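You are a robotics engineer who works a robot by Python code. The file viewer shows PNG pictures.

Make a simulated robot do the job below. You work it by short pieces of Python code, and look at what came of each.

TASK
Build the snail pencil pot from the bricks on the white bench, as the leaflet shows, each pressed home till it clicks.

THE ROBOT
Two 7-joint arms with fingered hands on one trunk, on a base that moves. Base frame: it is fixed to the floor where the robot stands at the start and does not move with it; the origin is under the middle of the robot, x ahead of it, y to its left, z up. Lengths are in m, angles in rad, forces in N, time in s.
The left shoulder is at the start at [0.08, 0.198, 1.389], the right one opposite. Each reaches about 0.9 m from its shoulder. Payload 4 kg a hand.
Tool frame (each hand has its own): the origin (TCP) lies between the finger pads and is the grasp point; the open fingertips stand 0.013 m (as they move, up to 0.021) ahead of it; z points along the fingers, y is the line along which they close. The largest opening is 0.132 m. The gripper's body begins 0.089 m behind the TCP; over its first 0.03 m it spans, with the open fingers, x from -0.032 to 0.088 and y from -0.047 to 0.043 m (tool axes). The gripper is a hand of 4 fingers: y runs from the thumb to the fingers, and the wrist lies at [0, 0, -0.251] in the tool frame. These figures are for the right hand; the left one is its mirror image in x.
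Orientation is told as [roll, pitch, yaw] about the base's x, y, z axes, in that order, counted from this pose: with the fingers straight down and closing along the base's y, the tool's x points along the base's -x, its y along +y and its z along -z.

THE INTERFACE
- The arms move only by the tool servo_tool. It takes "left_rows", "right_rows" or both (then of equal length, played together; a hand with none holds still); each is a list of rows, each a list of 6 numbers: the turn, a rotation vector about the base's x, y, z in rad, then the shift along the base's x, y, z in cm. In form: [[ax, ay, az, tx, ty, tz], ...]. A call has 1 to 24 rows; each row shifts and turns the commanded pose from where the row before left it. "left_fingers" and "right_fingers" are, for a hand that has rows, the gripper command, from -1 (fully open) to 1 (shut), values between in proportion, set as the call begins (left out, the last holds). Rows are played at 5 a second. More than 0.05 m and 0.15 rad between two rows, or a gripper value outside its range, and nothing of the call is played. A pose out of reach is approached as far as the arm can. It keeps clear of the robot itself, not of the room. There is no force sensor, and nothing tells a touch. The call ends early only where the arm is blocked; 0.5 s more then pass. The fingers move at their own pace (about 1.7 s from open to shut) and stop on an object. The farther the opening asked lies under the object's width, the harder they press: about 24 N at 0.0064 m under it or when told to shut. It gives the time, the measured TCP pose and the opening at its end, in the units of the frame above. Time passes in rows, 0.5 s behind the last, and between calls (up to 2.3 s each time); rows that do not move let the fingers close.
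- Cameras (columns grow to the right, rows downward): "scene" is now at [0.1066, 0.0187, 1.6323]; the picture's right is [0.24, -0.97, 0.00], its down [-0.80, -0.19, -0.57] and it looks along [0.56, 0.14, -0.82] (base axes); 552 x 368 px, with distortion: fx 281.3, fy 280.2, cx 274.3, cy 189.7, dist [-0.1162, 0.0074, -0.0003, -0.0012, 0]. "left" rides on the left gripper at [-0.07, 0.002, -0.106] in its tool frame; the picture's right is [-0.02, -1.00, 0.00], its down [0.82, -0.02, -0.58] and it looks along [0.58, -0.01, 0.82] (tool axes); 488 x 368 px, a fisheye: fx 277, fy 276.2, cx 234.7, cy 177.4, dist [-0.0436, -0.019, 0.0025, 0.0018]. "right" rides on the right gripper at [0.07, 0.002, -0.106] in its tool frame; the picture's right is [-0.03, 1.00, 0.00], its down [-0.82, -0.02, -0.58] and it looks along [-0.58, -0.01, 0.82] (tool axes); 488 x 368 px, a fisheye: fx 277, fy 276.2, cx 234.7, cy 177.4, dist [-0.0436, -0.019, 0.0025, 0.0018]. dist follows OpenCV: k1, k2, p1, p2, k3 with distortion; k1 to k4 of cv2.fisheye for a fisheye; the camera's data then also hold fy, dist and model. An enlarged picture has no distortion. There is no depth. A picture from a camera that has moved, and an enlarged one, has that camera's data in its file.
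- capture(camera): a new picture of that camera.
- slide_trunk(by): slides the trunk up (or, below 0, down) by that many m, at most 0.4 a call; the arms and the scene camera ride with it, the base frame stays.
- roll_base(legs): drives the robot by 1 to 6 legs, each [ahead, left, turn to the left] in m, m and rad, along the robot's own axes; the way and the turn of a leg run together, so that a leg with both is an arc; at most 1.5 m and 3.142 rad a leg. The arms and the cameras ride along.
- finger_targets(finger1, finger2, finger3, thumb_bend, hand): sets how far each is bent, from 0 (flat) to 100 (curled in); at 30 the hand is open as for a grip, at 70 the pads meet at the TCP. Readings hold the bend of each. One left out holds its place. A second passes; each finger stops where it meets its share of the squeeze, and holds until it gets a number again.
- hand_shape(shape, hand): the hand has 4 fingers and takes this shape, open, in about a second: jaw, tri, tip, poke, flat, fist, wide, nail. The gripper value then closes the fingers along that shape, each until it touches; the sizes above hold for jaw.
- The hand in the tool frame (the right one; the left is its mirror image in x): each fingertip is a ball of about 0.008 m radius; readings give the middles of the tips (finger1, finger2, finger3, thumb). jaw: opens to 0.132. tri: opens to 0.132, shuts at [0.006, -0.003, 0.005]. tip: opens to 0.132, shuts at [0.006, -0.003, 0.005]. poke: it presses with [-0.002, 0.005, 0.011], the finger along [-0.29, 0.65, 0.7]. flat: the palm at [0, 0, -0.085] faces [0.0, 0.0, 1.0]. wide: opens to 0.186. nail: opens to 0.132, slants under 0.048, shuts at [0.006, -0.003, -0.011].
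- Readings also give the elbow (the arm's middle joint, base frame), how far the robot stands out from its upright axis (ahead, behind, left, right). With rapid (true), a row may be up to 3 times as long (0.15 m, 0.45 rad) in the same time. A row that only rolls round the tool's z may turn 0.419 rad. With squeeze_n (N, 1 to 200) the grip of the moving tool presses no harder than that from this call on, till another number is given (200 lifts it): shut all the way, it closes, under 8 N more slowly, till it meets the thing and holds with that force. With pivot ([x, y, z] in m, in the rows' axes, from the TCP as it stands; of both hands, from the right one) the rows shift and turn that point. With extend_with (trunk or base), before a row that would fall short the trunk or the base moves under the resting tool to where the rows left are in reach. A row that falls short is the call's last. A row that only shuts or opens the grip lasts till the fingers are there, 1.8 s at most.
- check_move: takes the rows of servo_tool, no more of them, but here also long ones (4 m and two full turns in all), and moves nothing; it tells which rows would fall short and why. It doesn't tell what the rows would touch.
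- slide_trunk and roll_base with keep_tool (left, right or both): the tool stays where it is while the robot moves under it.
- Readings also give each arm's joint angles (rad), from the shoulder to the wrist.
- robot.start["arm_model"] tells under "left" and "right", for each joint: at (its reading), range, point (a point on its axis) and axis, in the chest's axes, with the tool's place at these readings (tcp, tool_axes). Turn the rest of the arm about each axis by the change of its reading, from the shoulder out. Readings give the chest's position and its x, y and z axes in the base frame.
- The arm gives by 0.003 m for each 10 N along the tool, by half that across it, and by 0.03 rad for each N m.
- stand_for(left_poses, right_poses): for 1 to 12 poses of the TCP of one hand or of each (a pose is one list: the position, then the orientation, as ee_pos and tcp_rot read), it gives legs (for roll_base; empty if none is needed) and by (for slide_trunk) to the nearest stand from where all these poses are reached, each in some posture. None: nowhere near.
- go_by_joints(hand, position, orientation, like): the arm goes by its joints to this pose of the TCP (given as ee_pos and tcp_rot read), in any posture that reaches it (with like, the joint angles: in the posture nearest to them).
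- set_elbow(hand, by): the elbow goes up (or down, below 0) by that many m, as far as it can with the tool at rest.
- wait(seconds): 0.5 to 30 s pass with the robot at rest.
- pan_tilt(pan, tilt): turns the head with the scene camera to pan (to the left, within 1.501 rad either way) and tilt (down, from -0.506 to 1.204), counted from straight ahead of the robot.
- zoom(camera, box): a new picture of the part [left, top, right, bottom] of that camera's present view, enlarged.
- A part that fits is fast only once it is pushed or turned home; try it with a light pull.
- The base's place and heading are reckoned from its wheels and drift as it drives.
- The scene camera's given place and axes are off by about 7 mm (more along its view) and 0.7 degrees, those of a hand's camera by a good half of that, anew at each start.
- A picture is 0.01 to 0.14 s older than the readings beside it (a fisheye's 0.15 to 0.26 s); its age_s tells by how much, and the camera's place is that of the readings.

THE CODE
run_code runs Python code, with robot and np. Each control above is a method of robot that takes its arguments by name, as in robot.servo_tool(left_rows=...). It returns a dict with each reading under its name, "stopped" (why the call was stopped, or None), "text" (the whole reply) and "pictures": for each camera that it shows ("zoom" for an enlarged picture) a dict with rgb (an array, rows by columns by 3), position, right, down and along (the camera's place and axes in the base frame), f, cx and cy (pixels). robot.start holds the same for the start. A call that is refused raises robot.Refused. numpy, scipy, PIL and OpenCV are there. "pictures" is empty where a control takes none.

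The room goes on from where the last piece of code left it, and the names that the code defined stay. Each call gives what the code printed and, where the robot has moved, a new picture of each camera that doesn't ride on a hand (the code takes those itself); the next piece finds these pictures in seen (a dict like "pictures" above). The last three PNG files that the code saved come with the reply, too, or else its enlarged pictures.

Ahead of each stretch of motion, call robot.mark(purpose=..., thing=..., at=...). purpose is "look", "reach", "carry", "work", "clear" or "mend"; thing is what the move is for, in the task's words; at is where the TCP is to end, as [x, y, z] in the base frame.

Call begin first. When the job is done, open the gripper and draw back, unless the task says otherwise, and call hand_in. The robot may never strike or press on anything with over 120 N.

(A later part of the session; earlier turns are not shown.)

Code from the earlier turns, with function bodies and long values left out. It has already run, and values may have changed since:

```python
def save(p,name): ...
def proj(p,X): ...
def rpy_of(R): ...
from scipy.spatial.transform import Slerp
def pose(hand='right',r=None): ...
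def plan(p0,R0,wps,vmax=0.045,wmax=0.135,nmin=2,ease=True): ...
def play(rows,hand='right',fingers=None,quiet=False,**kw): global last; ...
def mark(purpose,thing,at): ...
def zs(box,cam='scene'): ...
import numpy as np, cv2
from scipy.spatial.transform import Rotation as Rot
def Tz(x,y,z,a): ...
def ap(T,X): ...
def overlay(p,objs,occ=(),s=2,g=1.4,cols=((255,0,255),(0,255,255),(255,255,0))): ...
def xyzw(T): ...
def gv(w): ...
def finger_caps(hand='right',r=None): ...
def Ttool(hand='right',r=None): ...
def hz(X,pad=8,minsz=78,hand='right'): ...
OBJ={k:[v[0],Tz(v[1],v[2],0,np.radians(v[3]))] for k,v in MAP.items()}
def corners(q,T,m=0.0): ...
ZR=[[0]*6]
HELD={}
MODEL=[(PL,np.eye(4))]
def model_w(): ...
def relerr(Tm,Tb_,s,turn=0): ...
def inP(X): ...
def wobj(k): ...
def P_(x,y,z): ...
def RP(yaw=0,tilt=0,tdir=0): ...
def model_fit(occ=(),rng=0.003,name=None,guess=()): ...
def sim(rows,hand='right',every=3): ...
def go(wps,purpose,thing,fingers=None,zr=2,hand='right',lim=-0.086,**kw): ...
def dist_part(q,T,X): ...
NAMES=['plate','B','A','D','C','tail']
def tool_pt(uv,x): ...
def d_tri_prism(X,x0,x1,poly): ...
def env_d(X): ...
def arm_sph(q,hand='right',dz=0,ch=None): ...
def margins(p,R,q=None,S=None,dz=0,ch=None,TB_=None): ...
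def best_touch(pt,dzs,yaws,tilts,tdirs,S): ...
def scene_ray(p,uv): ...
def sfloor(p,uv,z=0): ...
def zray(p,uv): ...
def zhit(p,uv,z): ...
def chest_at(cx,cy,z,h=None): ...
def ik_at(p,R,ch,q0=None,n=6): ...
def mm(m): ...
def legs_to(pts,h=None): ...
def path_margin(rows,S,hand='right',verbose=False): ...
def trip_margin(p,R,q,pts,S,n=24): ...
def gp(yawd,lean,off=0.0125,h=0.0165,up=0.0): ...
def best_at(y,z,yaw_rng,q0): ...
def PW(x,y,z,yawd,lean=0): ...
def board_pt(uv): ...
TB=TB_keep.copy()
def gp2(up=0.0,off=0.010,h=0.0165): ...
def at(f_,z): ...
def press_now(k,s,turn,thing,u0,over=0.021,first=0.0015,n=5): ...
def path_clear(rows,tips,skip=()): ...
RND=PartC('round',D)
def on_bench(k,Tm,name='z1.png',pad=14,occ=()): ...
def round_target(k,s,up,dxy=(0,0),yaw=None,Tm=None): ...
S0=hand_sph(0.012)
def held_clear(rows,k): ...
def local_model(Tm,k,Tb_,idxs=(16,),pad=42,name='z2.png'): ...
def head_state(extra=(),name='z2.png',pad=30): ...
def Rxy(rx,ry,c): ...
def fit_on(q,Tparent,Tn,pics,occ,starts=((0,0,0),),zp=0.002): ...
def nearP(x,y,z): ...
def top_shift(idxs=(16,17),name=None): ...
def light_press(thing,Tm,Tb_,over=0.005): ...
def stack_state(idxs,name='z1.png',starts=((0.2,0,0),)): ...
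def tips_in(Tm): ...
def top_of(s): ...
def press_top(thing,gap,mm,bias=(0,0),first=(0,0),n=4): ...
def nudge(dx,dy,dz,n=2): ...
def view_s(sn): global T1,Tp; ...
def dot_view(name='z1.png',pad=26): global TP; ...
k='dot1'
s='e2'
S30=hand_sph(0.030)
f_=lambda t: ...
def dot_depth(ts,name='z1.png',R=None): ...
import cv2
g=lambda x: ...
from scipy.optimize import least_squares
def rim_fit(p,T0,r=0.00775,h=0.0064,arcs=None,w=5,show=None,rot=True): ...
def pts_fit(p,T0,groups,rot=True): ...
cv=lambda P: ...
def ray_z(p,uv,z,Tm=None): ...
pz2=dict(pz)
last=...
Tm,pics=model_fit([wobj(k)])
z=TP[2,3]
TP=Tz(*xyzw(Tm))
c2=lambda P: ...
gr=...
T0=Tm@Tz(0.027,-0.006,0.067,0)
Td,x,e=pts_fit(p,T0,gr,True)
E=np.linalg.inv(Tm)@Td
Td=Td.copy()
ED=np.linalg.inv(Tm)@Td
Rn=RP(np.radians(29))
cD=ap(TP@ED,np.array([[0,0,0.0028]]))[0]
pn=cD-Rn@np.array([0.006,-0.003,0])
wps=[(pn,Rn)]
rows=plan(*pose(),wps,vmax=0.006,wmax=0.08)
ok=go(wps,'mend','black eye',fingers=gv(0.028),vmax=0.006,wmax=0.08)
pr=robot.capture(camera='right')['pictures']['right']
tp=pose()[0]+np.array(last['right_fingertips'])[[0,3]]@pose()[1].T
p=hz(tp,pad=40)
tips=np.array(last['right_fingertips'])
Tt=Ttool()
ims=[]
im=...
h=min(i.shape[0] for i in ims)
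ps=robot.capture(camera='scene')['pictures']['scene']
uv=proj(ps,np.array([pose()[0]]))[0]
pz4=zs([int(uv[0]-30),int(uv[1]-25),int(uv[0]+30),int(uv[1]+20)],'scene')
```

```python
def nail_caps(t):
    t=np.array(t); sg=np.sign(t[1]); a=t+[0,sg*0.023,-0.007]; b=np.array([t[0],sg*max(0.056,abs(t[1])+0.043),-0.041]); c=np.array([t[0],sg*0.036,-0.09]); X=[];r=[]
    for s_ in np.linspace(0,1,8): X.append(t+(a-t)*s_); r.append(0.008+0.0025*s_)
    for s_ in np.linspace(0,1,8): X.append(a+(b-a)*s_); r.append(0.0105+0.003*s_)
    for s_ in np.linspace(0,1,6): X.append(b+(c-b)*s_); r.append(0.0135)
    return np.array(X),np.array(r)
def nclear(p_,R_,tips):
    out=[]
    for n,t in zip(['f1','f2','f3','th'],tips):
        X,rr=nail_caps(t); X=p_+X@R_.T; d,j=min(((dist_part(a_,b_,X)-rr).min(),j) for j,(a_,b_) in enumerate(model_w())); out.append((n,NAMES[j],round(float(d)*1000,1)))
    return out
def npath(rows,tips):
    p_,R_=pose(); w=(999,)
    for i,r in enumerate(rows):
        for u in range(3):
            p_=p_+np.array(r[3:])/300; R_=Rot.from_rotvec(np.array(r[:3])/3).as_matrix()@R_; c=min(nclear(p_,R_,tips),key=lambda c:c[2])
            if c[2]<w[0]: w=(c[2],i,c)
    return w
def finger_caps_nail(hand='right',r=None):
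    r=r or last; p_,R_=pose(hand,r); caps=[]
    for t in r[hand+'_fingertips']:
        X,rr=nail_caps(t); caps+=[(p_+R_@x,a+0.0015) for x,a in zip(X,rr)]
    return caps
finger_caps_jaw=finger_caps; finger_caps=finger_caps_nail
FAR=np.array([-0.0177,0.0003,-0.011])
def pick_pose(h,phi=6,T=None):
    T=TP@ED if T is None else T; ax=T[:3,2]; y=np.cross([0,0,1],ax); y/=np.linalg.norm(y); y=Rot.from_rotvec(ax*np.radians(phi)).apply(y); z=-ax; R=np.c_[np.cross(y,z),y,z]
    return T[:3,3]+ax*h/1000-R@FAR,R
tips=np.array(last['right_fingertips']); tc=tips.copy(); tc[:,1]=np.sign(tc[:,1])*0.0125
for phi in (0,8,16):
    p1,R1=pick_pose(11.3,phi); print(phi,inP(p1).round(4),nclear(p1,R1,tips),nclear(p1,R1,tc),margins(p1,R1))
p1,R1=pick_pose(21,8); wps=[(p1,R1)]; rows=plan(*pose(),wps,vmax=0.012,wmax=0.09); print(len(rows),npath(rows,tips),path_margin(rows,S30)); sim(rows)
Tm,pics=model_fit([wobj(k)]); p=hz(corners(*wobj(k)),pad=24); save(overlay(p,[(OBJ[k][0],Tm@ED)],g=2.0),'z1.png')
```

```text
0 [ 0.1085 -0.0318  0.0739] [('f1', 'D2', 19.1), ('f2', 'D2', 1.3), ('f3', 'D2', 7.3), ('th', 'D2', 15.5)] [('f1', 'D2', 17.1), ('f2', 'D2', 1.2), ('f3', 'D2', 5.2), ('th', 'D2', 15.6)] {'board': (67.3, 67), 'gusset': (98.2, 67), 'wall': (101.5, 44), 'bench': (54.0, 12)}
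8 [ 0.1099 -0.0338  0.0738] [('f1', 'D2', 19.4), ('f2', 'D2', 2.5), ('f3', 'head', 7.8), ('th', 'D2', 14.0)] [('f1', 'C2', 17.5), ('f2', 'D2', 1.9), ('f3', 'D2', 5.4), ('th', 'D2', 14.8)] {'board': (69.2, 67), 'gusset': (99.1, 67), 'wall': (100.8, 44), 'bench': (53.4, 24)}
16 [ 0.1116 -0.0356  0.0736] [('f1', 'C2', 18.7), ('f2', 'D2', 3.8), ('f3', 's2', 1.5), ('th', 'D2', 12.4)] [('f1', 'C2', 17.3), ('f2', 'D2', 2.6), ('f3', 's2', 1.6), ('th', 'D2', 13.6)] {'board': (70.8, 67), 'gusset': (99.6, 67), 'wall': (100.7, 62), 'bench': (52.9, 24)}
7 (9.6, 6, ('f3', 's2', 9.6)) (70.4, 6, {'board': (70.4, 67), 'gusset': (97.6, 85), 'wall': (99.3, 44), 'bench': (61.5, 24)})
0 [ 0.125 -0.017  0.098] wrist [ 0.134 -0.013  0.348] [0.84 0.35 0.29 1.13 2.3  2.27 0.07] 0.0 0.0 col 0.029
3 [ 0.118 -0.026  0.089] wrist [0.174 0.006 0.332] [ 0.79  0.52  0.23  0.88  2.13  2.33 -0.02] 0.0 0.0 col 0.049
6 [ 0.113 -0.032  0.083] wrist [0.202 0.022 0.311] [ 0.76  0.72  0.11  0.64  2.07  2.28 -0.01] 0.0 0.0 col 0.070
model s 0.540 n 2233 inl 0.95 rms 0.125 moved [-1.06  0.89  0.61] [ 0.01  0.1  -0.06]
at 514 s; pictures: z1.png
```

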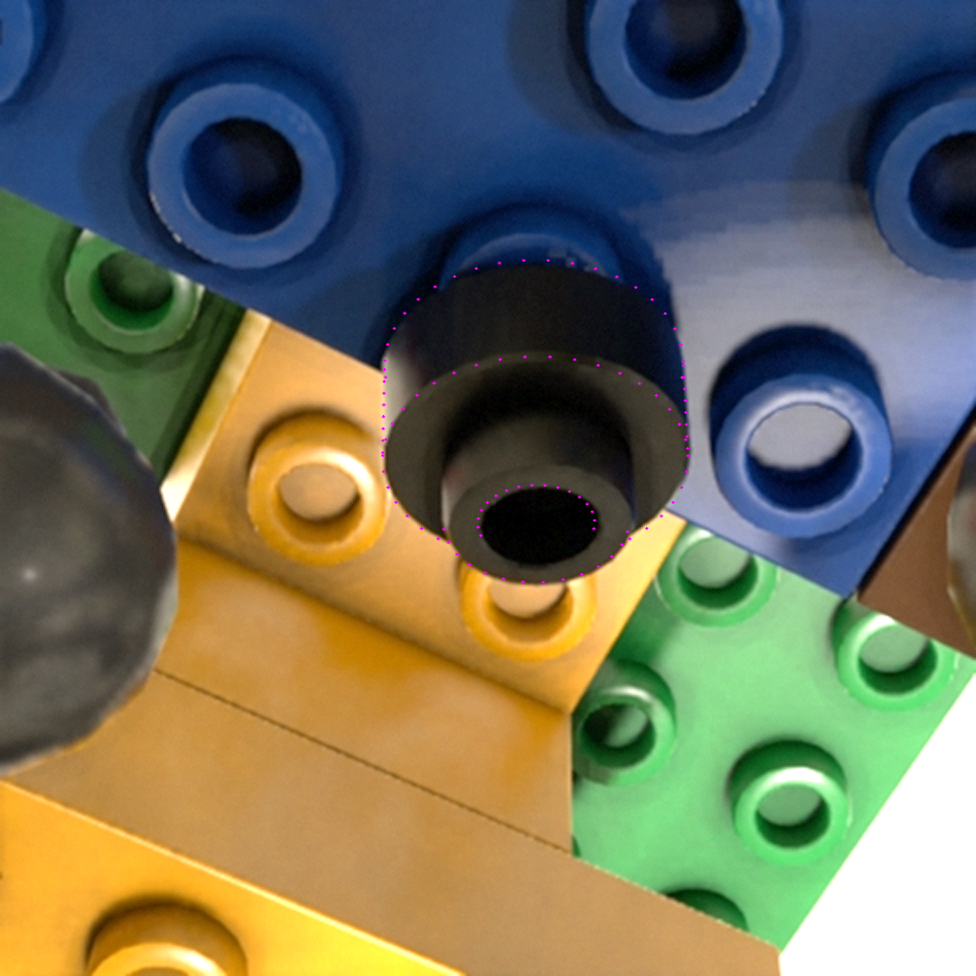

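```python
z=TP[2,3]; TP=Tz(*xyzw(Tm)); TP[2,3]=z; OBJ[k][1]=np.linalg.inv(TB)@TP@ED
PHI=5; p1,R1=pick_pose(21,PHI); wps=[(p1,R1)]; rows=plan(*pose(),wps,vmax=0.012,wmax=0.09); print(npath(rows,tips))
ok=go(wps,'mend','black eye',vmax=0.012,wmax=0.09); print(ok,last['right_fingertips'])
def pick_view(name='z1.png',pad=34):
    Tm,pics=model_fit([wobj(k)]); T=Tm@ED; Tt=Ttool(); tips=np.array(last['right_fingertips'])
    p=hz(corners(OBJ[k][0],T),pad=pad); im=np.array(overlay(p,[(OBJ[k][0],T)],g=2.0)).copy()
    for j in (1,2):
        X=ap(Tt,tips[[j]]); u=proj(p,X)[0]*2; r_=p['f']*0.008/np.linalg.norm(X[0]-p['position'])*2; cv2.circle(im,(int(u[0]),int(u[1])),int(r_),(0,255,0),1)
    save(im,name); E=np.linalg.inv(Tt)@T; print('dot foot in tool',(E[:3,3]*1000).round(2),'axis',E[:3,2].round(3),'axis at tip height',((E[:3,3]+E[:3,2]*(-0.011-E[2,3])/E[2,2])*1000).round(2),'h',round((-0.011-E[2,3])/E[2,2]*1000,2),'dz model',round((Tm[2,3]-TP[2,3])*1000,2))
    return Tm,T,p
Tm,T,p=pick_view()
```

```text
(10.9, 5, ('f2', 'D2', 10.9))
rows 6 col 0.029 ikerr 0.0000 every row is in reach
t 515.9 pos [0.7686, 0.1169, 0.8824] rot [0.033, 0.421, 1.754] open 0.0282 q [0.756, 0.686, 0.129, 0.668, 2.054, 2.304, 0.019] elbow [0.612, -0.0446, 1.176] chest [0.3161, -0.389, 1.3953] stopped None
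True [[0.0184, 0.0213, -0.0114], [-0.0182, 0.0206, -0.0115], [-0.0171, -0.0223, -0.0105], [0.0176, -0.0224, -0.0111]]
model s 0.532 n 2188 inl 0.9 rms 0.126 moved [ 1.03 -0.34  0.88] [-0.08 -0.06 -0.  ]
dot foot in tool [-17.21   0.1    9.89] axis [-0.    -0.006 -1.   ] axis at tip height [-17.22  -0.03 -11.  ] h 20.89 dz model 0.88
at 516 s; pictures: scene, z1.png
```

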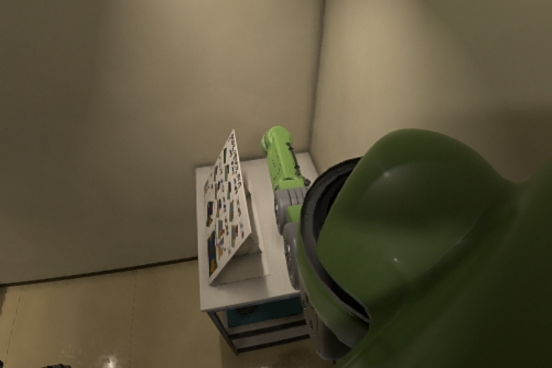

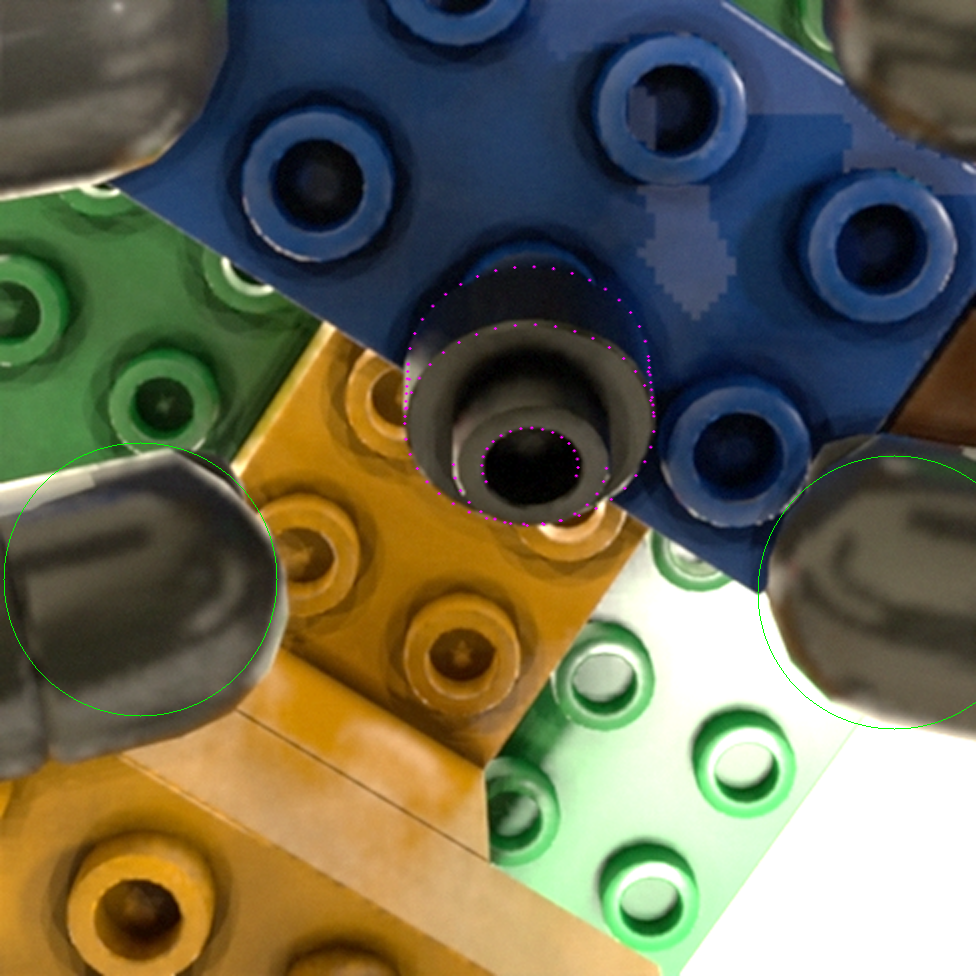

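```python
FAR=np.array([-0.0179,-0.0002,-0.011])
p1,R1=pick_pose(11.2,PHI,T); d=(p1-pose()[0])*100; print(d)
mark('mend','black eye',p1); play([[0,0,0,*map(float,d*w_)] for w_ in (0.4,0.35,0.25)]+ZR*2)
print(last['right_fingertips']); Tm,T,p=pick_view()
```

```text
[ 0.022  -0.4618 -0.8535]
t 517.5 pos [0.769, 0.1121, 0.8751] rot [0.036, 0.418, 1.754] open 0.0286 q [0.763, 0.679, 0.115, 0.674, 2.073, 2.278, 0.037] elbow [0.6093, -0.0469, 1.1735] chest [0.3161, -0.3892, 1.3953] stopped None
[[0.0184, 0.0213, -0.0114], [-0.018, 0.022, -0.0109], [-0.0171, -0.0223, -0.0105], [0.0176, -0.0224, -0.0111]]
model s 0.515 n 2158 inl 0.9 rms 0.127 moved [0.4  0.11 1.18] [ 0.12  0.07 -0.08]
dot foot in tool [-18.24   0.33   1.25] axis [-0.003 -0.008 -1.   ] axis at tip height [-18.28   0.23 -11.  ] h 12.25 dz model 1.18
at 517 s; pictures: scene, z1.png
```

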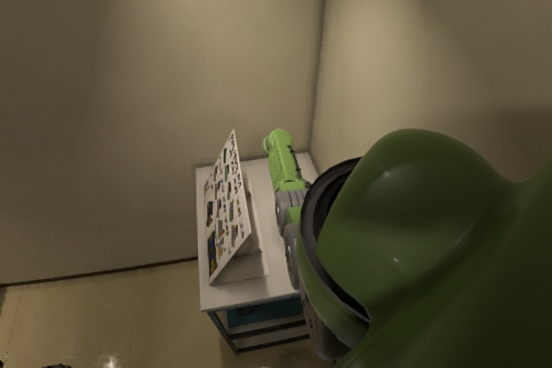

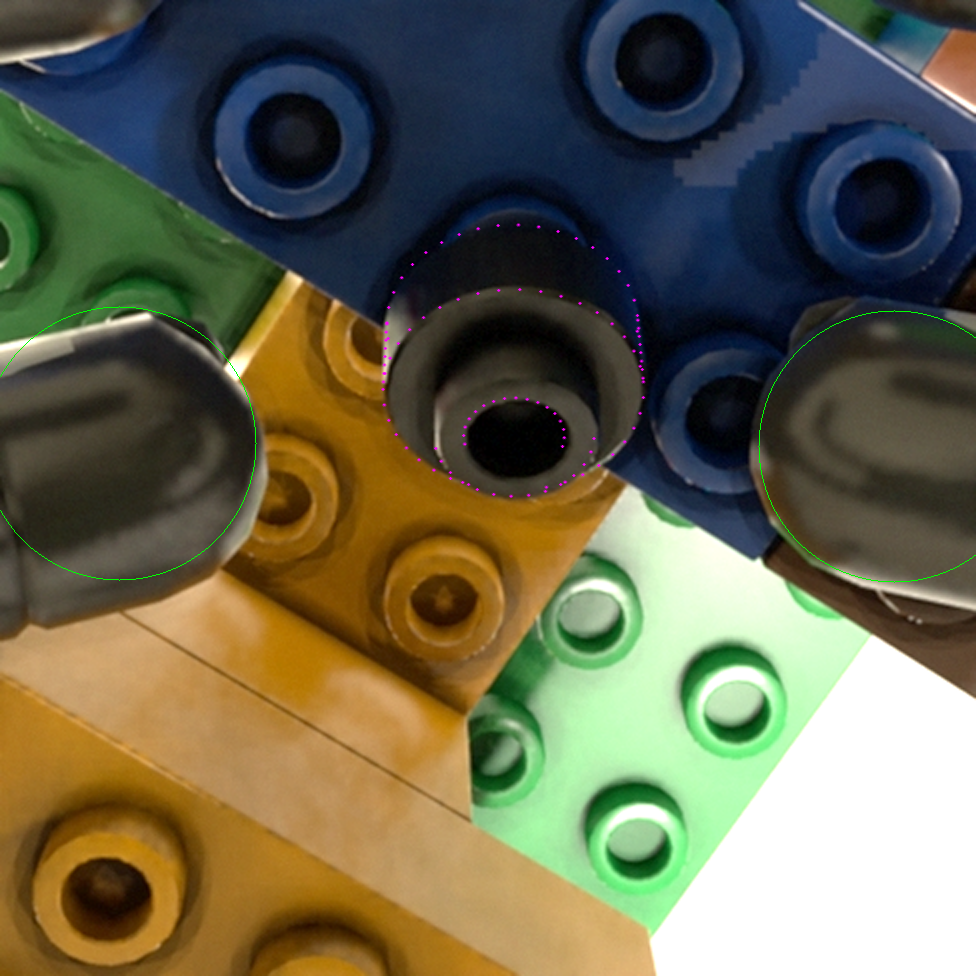

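```python
d=pose()[1]@np.array([0,0.2,0.9])/10
mark('mend','black eye',pose()[0]+d/100); play([[0,0,0,*map(float,d)]]+ZR*1)
p_pre=pose()[0].copy()
play(ZR,fingers=1,squeeze_n=5); print(last['right_fingertips'])
play(ZR*3); print(last['right_fingertips'],((pose()[0]-p_pre)*1000).round(2))
Tm,T,p=pick_view()
```

```text
t 518.0 pos [0.7689, 0.1119, 0.8747] rot [0.036, 0.417, 1.754] open 0.0287 q [0.763, 0.681, 0.113, 0.674, 2.075, 2.274, 0.037] elbow [0.6093, -0.0469, 1.1735] chest [0.316, -0.3894, 1.3953] stopped None
t 520.1 pos [0.7692, 0.1106, 0.8727] rot [0.035, 0.417, 1.753] open 0.0037 q [0.763, 0.677, 0.113, 0.675, 2.075, 2.274, 0.037] elbow [0.6109, -0.049, 1.171] chest [0.3158, -0.3893, 1.3953] stopped None
[[0.0182, 0.004, -0.0111], [-0.0186, 0.0139, -0.0122], [-0.0182, -0.0122, -0.0115], [0.0178, -0.0086, -0.0118]]
t 520.8 pos [0.7692, 0.1106, 0.8728] rot [0.035, 0.417, 1.753] open 0.0036 q [0.763, 0.677, 0.113, 0.675, 2.075, 2.274, 0.037] elbow [0.6109, -0.049, 1.171] chest [0.3158, -0.3893, 1.3953] stopped None
[[0.0182, 0.004, -0.0111], [-0.0186, 0.0139, -0.0122], [-0.0182, -0.0122, -0.0115], [0.0178, -0.0086, -0.0118]] [ 0.3 -1.3 -1.9]
model s 0.528 n 1659 inl 0.92 rms 0.123 moved [-0.07 -0.57 -0.1 ] [ 0.07  0.03 -0.13]
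dot foot in tool [-18.47   0.09   0.01] axis [-0.004 -0.008 -1.   ] axis at tip height [-18.52   0.   -11.  ] h 11.01 dz model -0.1
at 521 s; pictures: scene, z1.png
```

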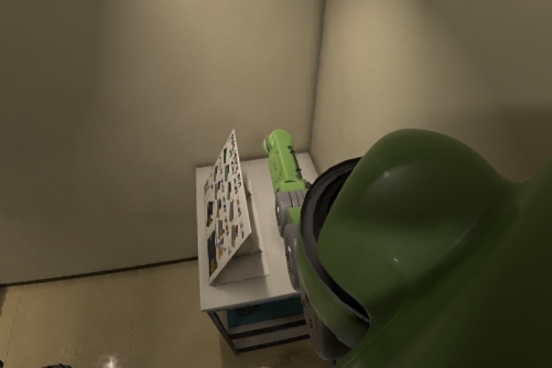

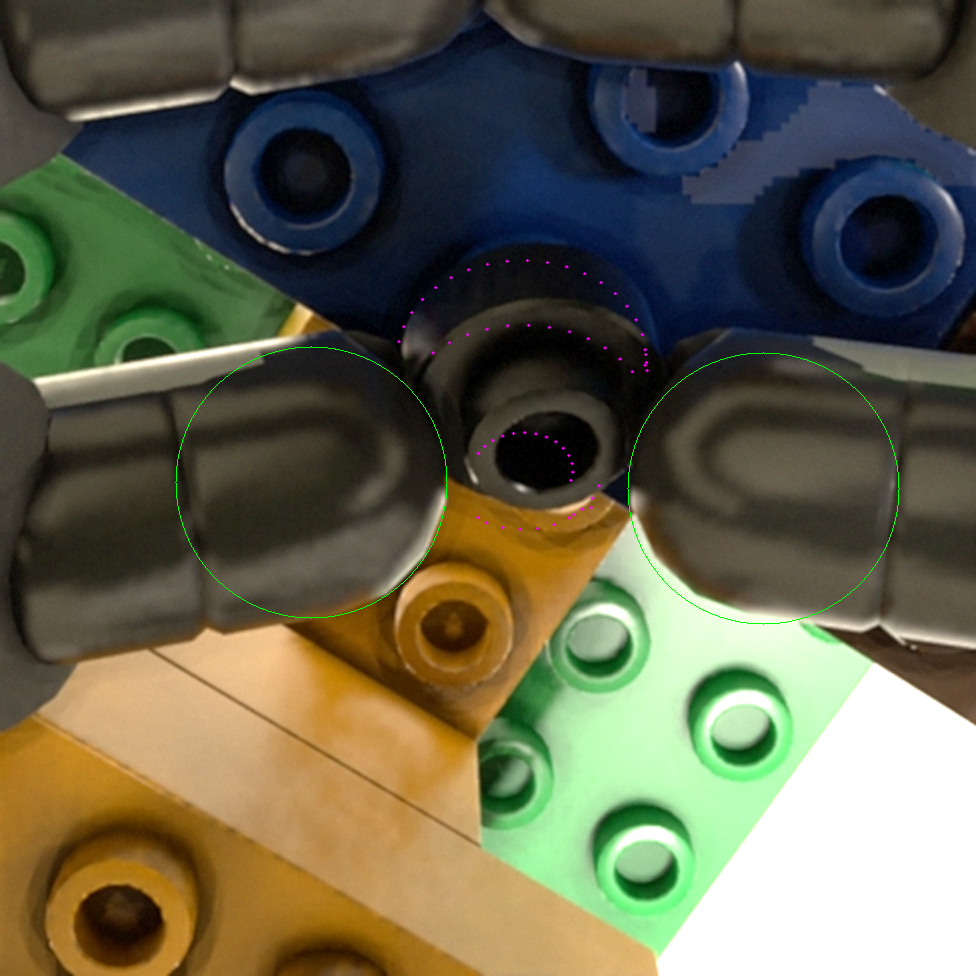

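```python
p=hz(corners(OBJ[k][0],T),pad=10,minsz=60); print(p['rgb'].shape)
G_=lambda p,hi=110,g=1.9,sc=2:cv2.resize((255*np.clip(p['rgb']/float(hi),0,1)**(1/g)).astype(np.uint8),None,fx=sc,fy=sc,interpolation=cv2.INTER_CUBIC)
save(G_(p),'z1.png')
ps=robot.capture(camera='scene')['pictures']['scene']; uv=proj(ps,np.array([T[:3,3]]))[0]; print(uv)
pz4=zs([int(uv[0]-20),int(uv[1]-15),int(uv[0]+20),int(uv[1]+12)],'scene'); save(G_(pz4,255,1.8),'z2.png')
```

```text
(488, 488, 3)
[292.8964 212.0052]
at 521 s; pictures: z1.png, z2.png
```

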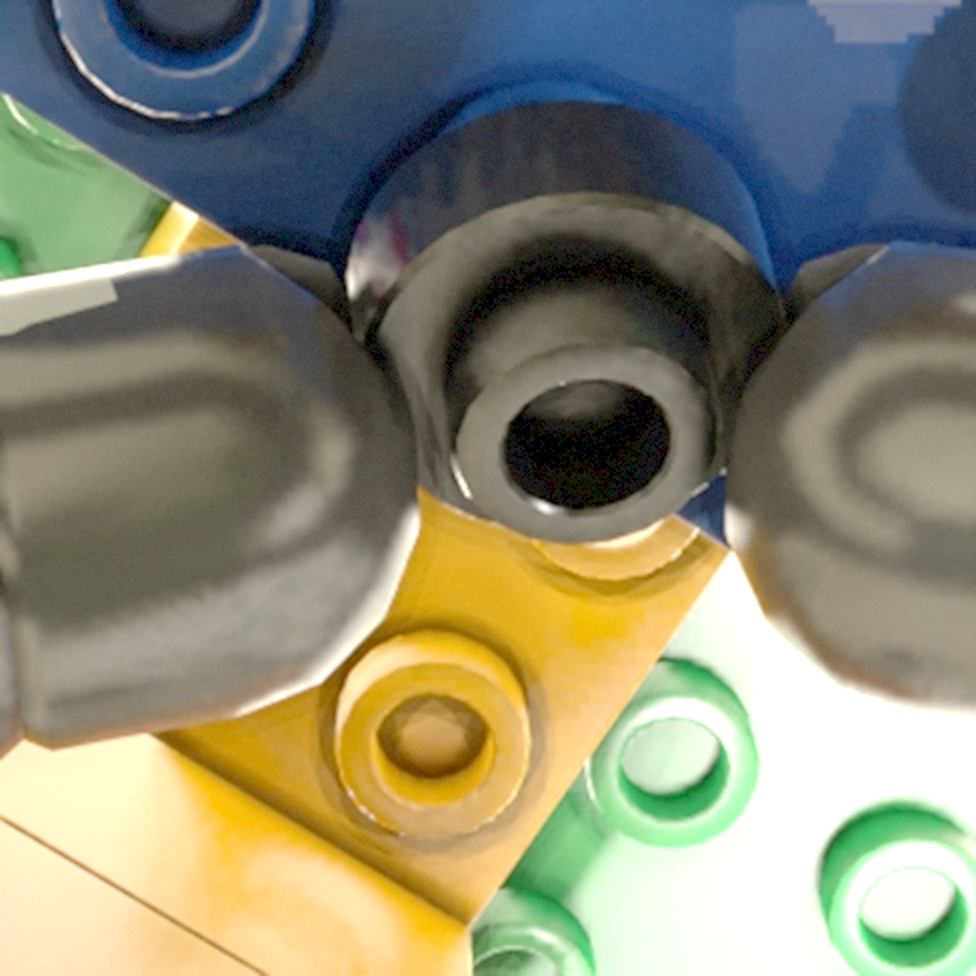

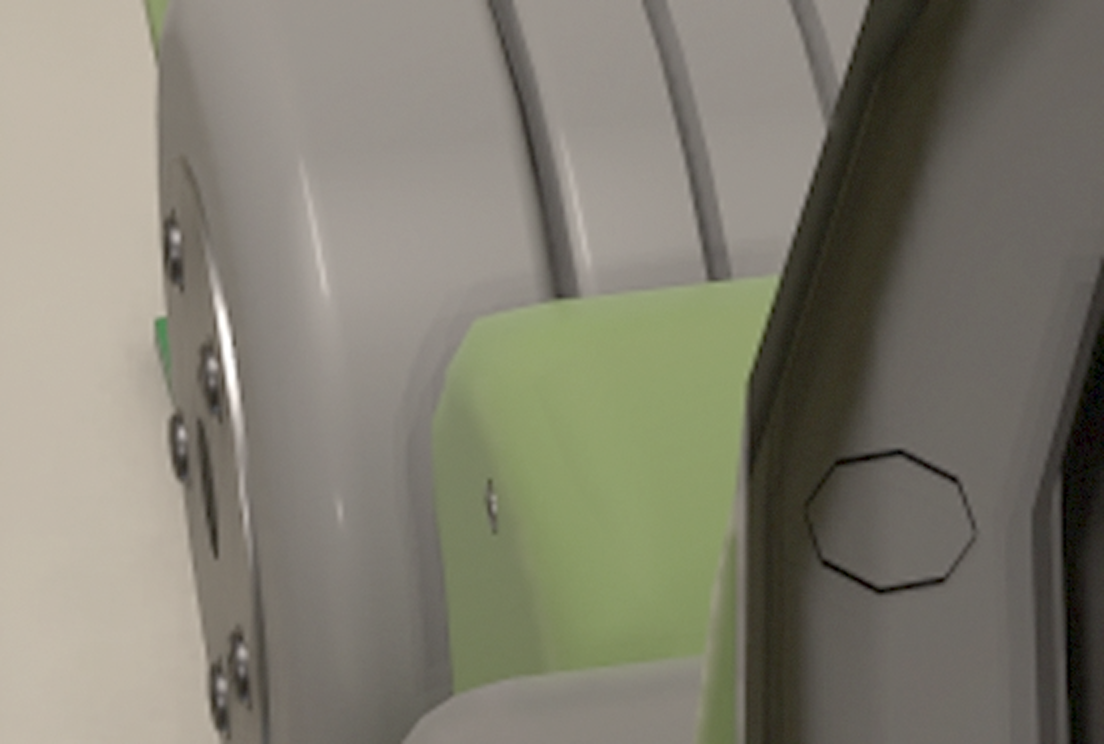

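```python
gr=[(0.0002,0.00774,c2([(560,101),(480,118),(410,165),(365,225),(640,112),(700,145),(745,195)])),
    (0.0064,0.00774,c2([(580,192),(500,205),(430,248),(385,305),(650,203),(720,238),(765,285)])),
    (0.0103,0.00464,c2([(590,342),(520,362),(470,408),(456,460),(490,517),(565,541),(640,528),(695,487),(715,430),(690,376),(640,348)])),
    (0.0103,0.0029,c2([(592,380),(530,398),(503,448),(530,495),(580,509),(645,487),(671,438),(648,393)]))]
T1,x,e=pts_fit(p,T,gr,True); print(x.round(2),e.round(1))
def rep(T1,Tm):
    E=np.linalg.inv(Tm)@T1; print('plate: foot',(E[:3,3]*1000).round(2),'axis',E[:3,2].round(3),'tilt',np.degrees(np.arccos(E[2,2])).round(1)); E=np.linalg.inv(Ttool())@T1; print('tool: foot',(E[:3,3]*1000).round(2),'axis',E[:3,2].round(3))
rep(T1,Tm)
def show_rims(p,T,gr,name='z1.png',hi=110):
    im=G_(p,hi); a=np.radians(np.arange(0,360,6.))
    for z,r_,_ in gr:
        for u in proj(p,ap(T,np.c_[r_*np.cos(a),r_*np.sin(a),z+0*a])): v=(u+0.5)*2-0.5; cv2.circle(im,(int(v[0]),int(v[1])),2,(255,0,255),-1)
    save(im,name)
show_rims(p,T1,gr)
```

```text
[-0.33 -1.    0.02 -3.36 -4.95] [ 0.6  0.3 -1.7 -1.2 -0.  -1.3 -0.5  3.7  4.6  2.  -0.8  1.6 -0.5 -0.6 -2.2 -2.6 -2.  -0.3 -0.3 -1.5 -1.5 -1.1 -0.9 -1.6 -2.2 -1.2  0.3  0.5  0.9  1.1  1.6
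  1.6  1.2 -0.  -0. ]
plate: foot [25.79 -6.58 66.57] axis [0.28  0.258 0.925] tilt 22.4
tool: foot [-17.62   0.58   0.39] axis [ 0.03   0.083 -0.996]
at 521 s; pictures: z1.png
```

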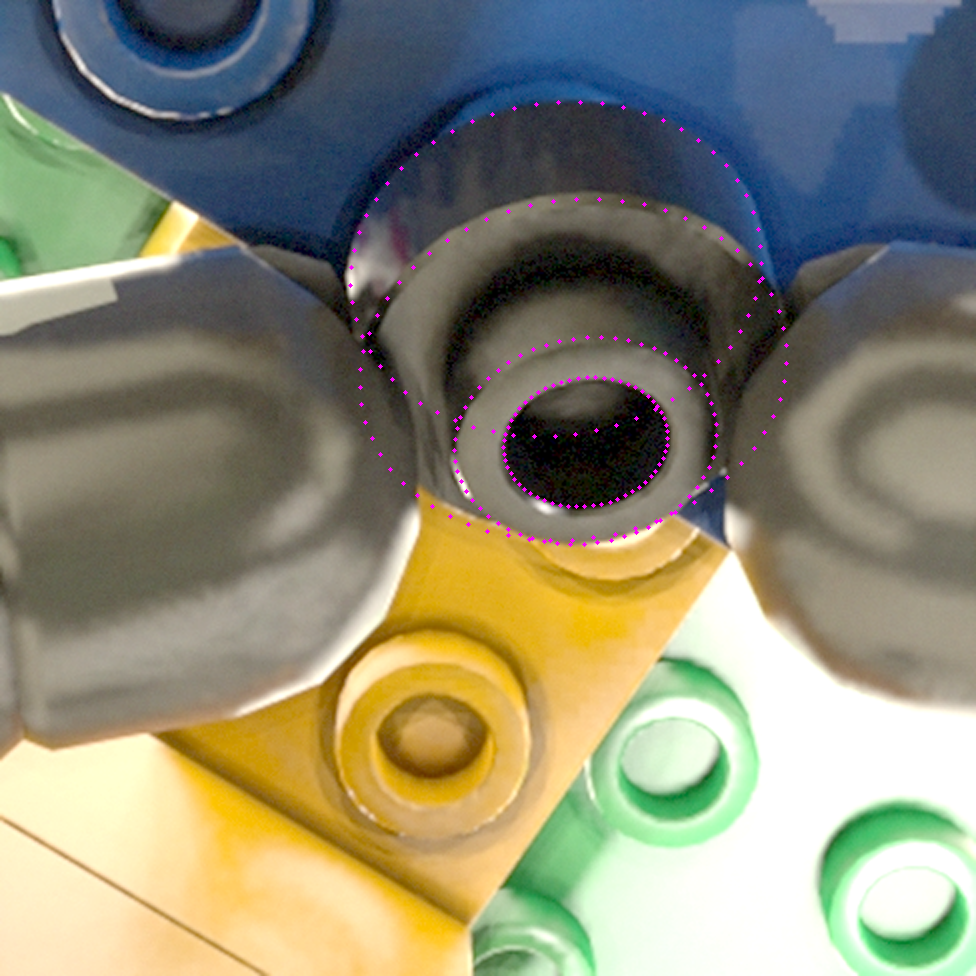

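```python
HELD[k]=np.linalg.inv(Ttool())@T1; ax=(T1[:3,2]+[0,0,1]); ax/=np.linalg.norm(ax)
mark('mend','black eye',pose()[0]+ax*0.008); play([[0,0,0,*map(float,ax*w_/10)] for w_ in (1.5,3,3.5)]+ZR*3); print(last['right_fingertips'])
T=Ttool()@HELD[k]; p=hz(corners(OBJ[k][0],T),pad=10,minsz=60); show_rims(p,T,gr)
```

```text
t 522.1 pos [0.7696, 0.1129, 0.8797] rot [0.034, 0.418, 1.755] open 0.0036 q [0.759, 0.665, 0.141, 0.684, 2.049, 2.313, 0.009] elbow [0.6077, -0.0502, 1.1736] chest [0.3162, -0.389, 1.3953] stopped None
[[0.0182, 0.004, -0.0111], [-0.018, 0.0145, -0.0108], [-0.0182, -0.0122, -0.0115], [0.0178, -0.0086, -0.0118]]
at 522 s; pictures: scene, z1.png
```

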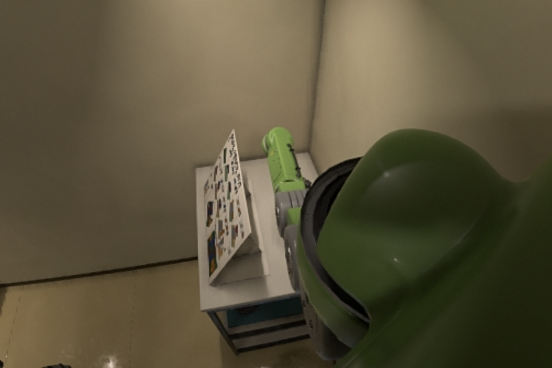

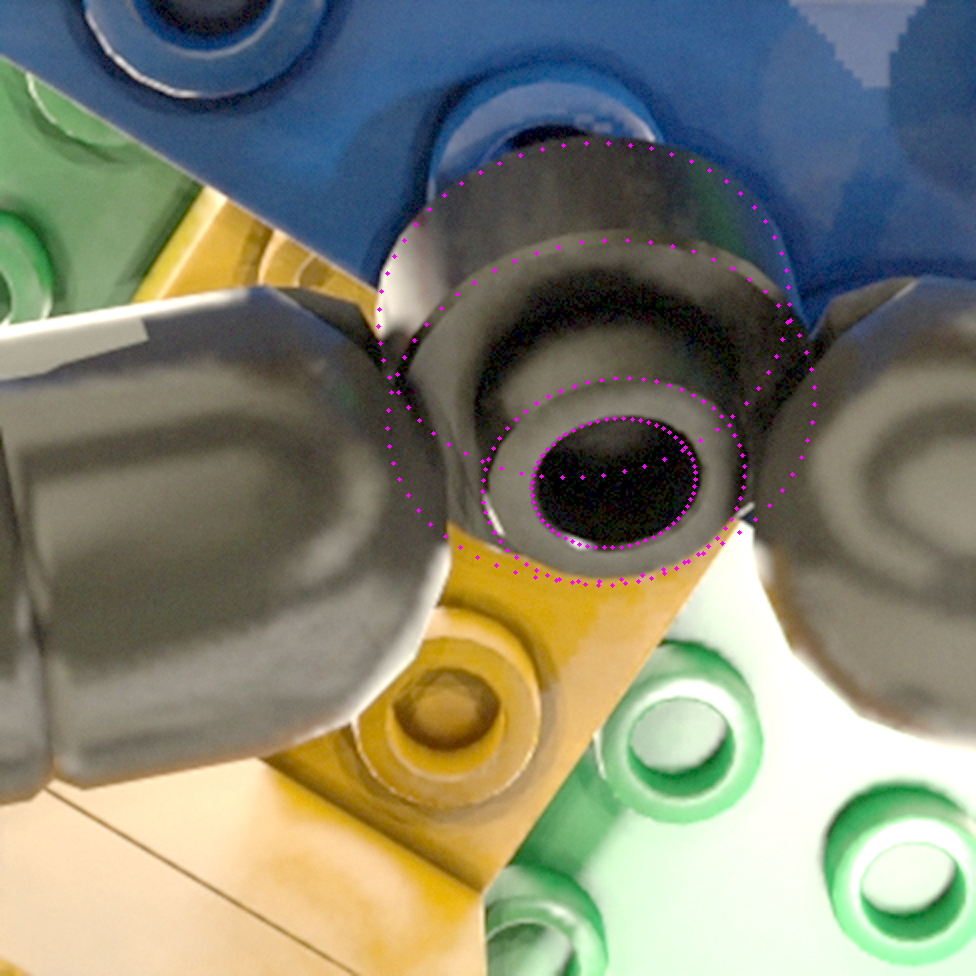

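```python
H=HELD[k].copy(); H[:3,3]+=[0.0001,0.00007,0.0001]; HELD[k]=H
turn,ph,Rh=round_target(k,s,0.009,yaw=np.radians(36)); print(turn,inP(ph),np.degrees(rpy_of(Rh)))
def wp_foot(X,R): return (X-R@HELD[k][:3,3],R)
R0_=pose()[1]; sl=Slerp([0,1],Rot.from_matrix([R0_,Rh])); f0=(Ttool()@HELD[k])[:3,3]; print(ap(np.linalg.inv(TP),f0[None]))
wps=[wp_foot(P_(0.036,-0.008,0.090),sl(0.25).as_matrix()),wp_foot(P_(0.066,-0.017,0.098),sl(0.7).as_matrix()),(ph,Rh)]
tips=np.array(last['right_fingertips'])
rows=plan(*pose(),wps,vmax=0.014,wmax=0.06); print(len(rows),npath(rows,tips),path_margin(rows,S30),held_clear(rows,k)); sim(rows)
for up in (0,-0.002): 
    _,a_,b_=round_target(k,s,up,yaw=np.radians(36)); print(nclear(a_,b_,tips))
```

```text
357.0 [ 0.1688 -0.049   0.093 ] [ 4.7721  1.7107 99.5502]
[[ 0.0278 -0.0067  0.0733]]
8 (10.1, 0, ('f2', 'D2', 10.1)) (64.4, 7, {'board': (111.8, 81), 'gusset': (143.4, 84), 'wall': (64.4, 67), 'bench': (77.5, 24)}) (np.float64(5.9), 7, 18)
0 [ 0.111 -0.033  0.087] wrist [0.193 0.016 0.319] [ 0.77  0.63  0.18  0.72  2.05  2.34 -0.02] 0.0 0.0 col 0.061
3 [ 0.133 -0.039  0.1  ] wrist [ 0.186 -0.018  0.344] [ 0.83  0.58  0.22  0.83  2.19  2.3  -0.05] 0.0 0.0 col 0.052
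6 [ 0.164 -0.048  0.095] wrist [ 0.187 -0.056  0.345] [0.9  0.64 0.14 0.83 2.43 2.12 0.02] 0.0 0.0 col 0.052
7 [ 0.169 -0.049  0.093] wrist [ 0.187 -0.062  0.343] [0.91 0.65 0.13 0.83 2.47 2.08 0.04] 0.0 0.0 col 0.053
[('f1', 's2', 22.3), ('f2', 's2', 3.7), ('f3', 's2', 3.4), ('th', 's2', 23.1)]
[('f1', 's2', 21.5), ('f2', 's2', 2.4), ('f3', 's2', 2.3), ('th', 's2', 22.3)]
at 522 s; pictures: none, as the robot has not moved
```

```python
ok=go(wps,'carry','black eye',vmax=0.013,wmax=0.055); print(ok,last['right_fingertips'])
Tm,Tb_,p=dot_view('z2.png')
p=hz(corners(OBJ[k][0],Tb_),pad=10,minsz=60); show_rims(p,Tb_,gr,hi=200)
```

```text
rows 8 col 0.052 ikerr 0.0000 every row is in reach
t 524.2 pos [0.8099, 0.1583, 0.8926] rot [0.087, 0.034, 1.731] open 0.0036 q [0.913, 0.658, 0.126, 0.827, 2.464, 2.094, 0.033] elbow [0.6422, -0.0722, 1.1689] chest [0.3165, -0.3892, 1.3953] stopped None
True [[0.0182, 0.004, -0.0111], [-0.018, 0.0145, -0.0108], [-0.0172, -0.0115, -0.0105], [0.0178, -0.0086, -0.0118]]
model s 0.547 n 2361 inl 0.89 rms 0.127 moved [ 0.64 -0.23  0.01] [-0.01 -0.04  0.05]
off slot [-1.11  0.37  9.43  0.05  0.36 -0.42] [[0.0182, 0.004, -0.0111], [-0.018, 0.0145, -0.0108], [-0.0172, -0.0115, -0.0105], [0.0178, -0.0086, -0.0118]]
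at 524 s; pictures: scene, z2.png, z1.png
```

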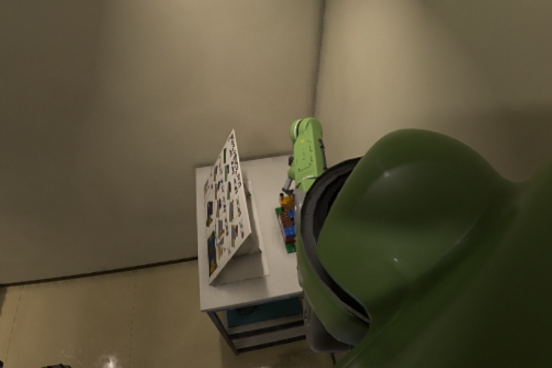

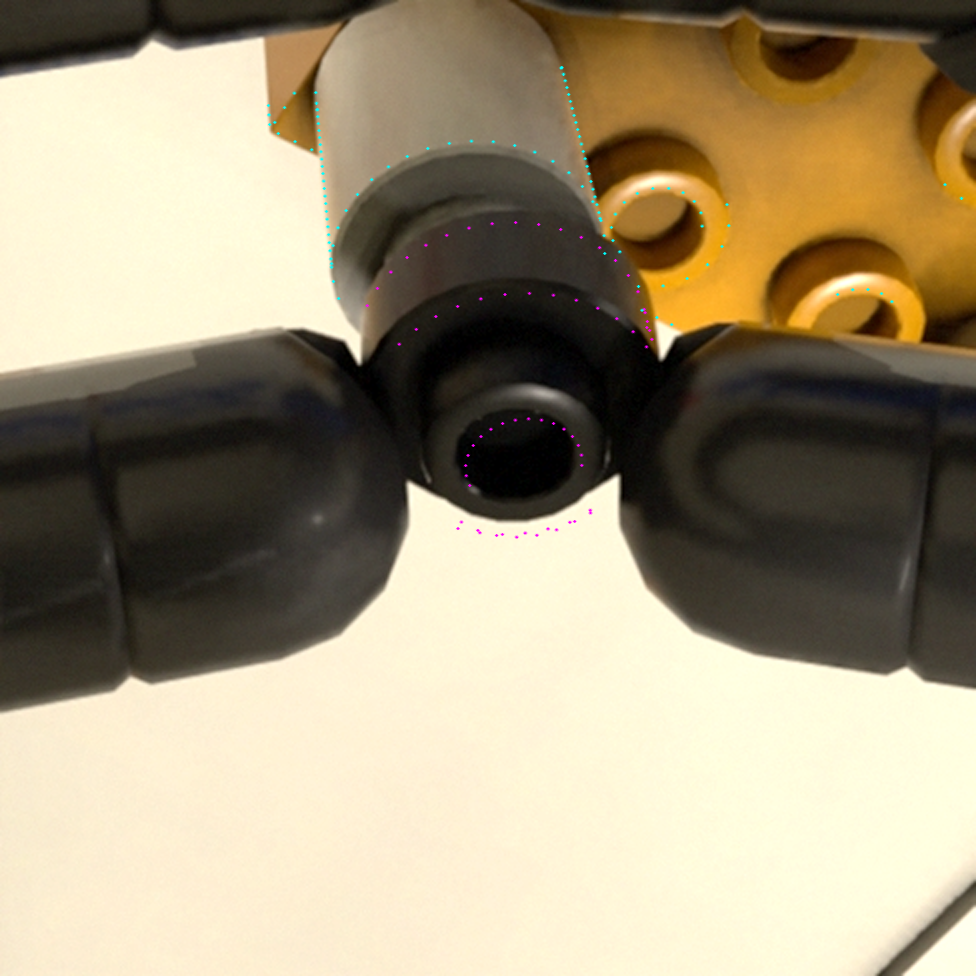

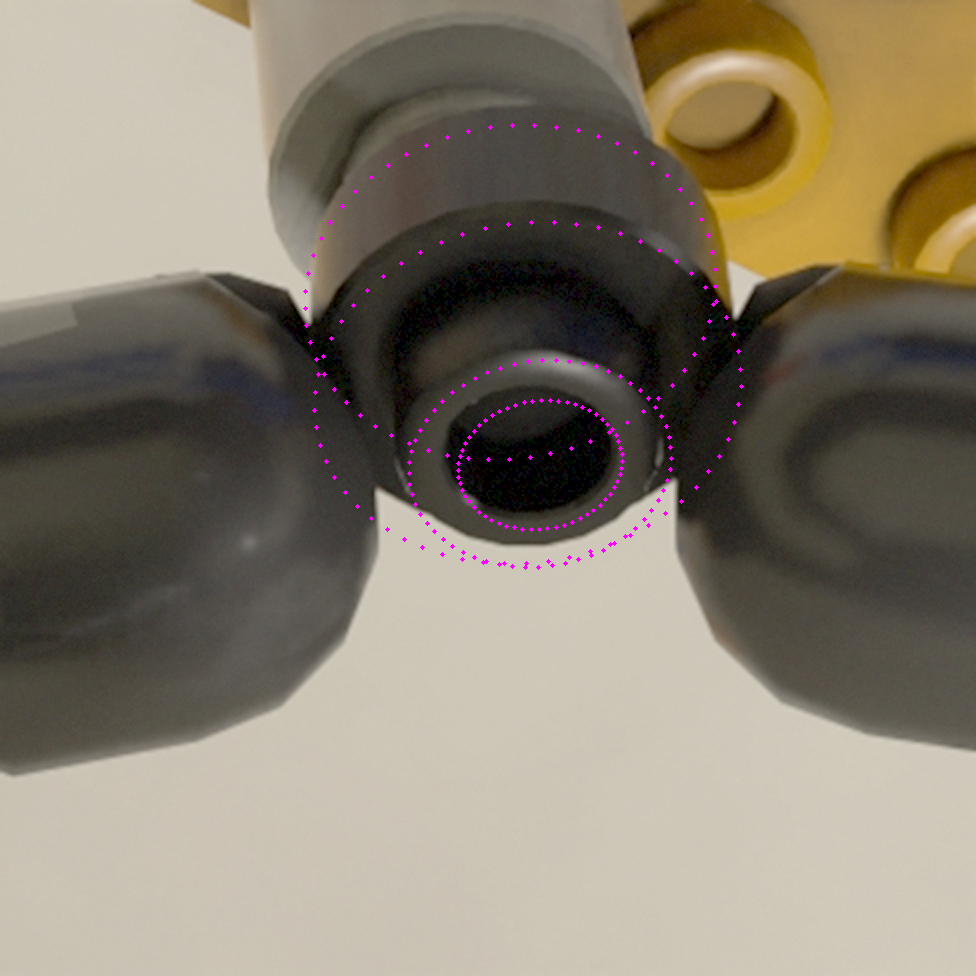

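```python
gr=[(0.0002,0.00774,c2([(530,104),(450,115),(385,150),(335,205),(610,117),(665,152),(705,205)])),
    (0.0064,0.00774,c2([(530,202),(450,215),(385,250),(335,305),(610,215),(670,248),(715,295)])),
    (0.0103,0.00464,c2([(535,350),(465,368),(415,410),(398,455),(440,520),(525,545),(600,522),(650,480),(662,440),(640,392),(595,360)])),
    (0.0103,0.0029,c2([(530,391),(470,408),(446,452),(470,495),(525,513),(585,495),(612,450),(585,405)]))]
T1,x,e=pts_fit(p,Tb_,gr,True); print(x.round(2),e.round(1)); rep(T1,Tm); print(relerr(Tm,T1,s,turn))
show_rims(p,T1,gr,hi=200)
# top of the white round
T2=Tm@MODEL[18][1]; g2=[(0.0192,0.00774,c2([(480,23),(400,38),(330,78),(285,135),(270,195),(560,40),(615,82),(290,255)]))]
def xy_fit(p,T0,groups):
    a=np.radians(np.arange(0,360,0.5))
    def mk(x): T=T0.copy(); T[:3,3]+=TP[:3,:2]@x/1000; return T
    def f(x):
        T=mk(x); o=[]
        for z,r,P in groups:
            C=proj(p,ap(T,np.c_[r*np.cos(a),r*np.sin(a),z+0*a])); c=C.mean(0)
            for u in P:
                j=np.argmin(((C-u)**2).sum(1)); t=C[(j+1)%len(a)]-C[j-1]; n=np.array([t[1],-t[0]])/np.linalg.norm(t); n*=np.sign(n@(C[j]-c)); o.append((u-C[j])@n)
        return np.array(o)
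    sol=least_squares(f,np.zeros(2),jac='3-point'); return sol.x,f(sol.x)
print(xy_fit(p,T2,g2))
e=[(Tt_,) for Tt_ in [0]]; pp=hz(corners(RND,T2),pad=14); save(overlay(pp,[(RND,T2)]+[(a_,Tm@b_) for a_,b_ in MODEL[16:17]],g=1.5),'z2.png')
```

```text
[-0.21 -0.62 -0.81  1.18  4.04] [ 0.6  0.4 -1.6 -2.5  1.6 -0.4 -1.8  3.2  2.9  1.  -0.7  2.3  0.2 -0.5 -1.1 -2.3 -2.   0.4 -0.8 -0.7 -3.  -0.7  0.6 -0.6 -0.4 -2.3 -0.   1.   1.   1.3  1.
  0.2 -1.7  0.   0. ]
plate: foot [ 86.23 -23.7   91.82] axis [ 0.076 -0.024  0.997] tilt 4.6
tool: foot [-16.97   0.89   1.34] axis [-0.016  0.026 -1.   ]
[-1.77  0.3   8.62  1.34  4.36 -0.42]
(array([0.6294, 0.5291]), array([ 0.6636, -0.3158, -0.2782,  0.1635,  0.7112,  0.265 , -1.868 , -2.0442]))
at 524 s; pictures: z1.png, z2.png
```

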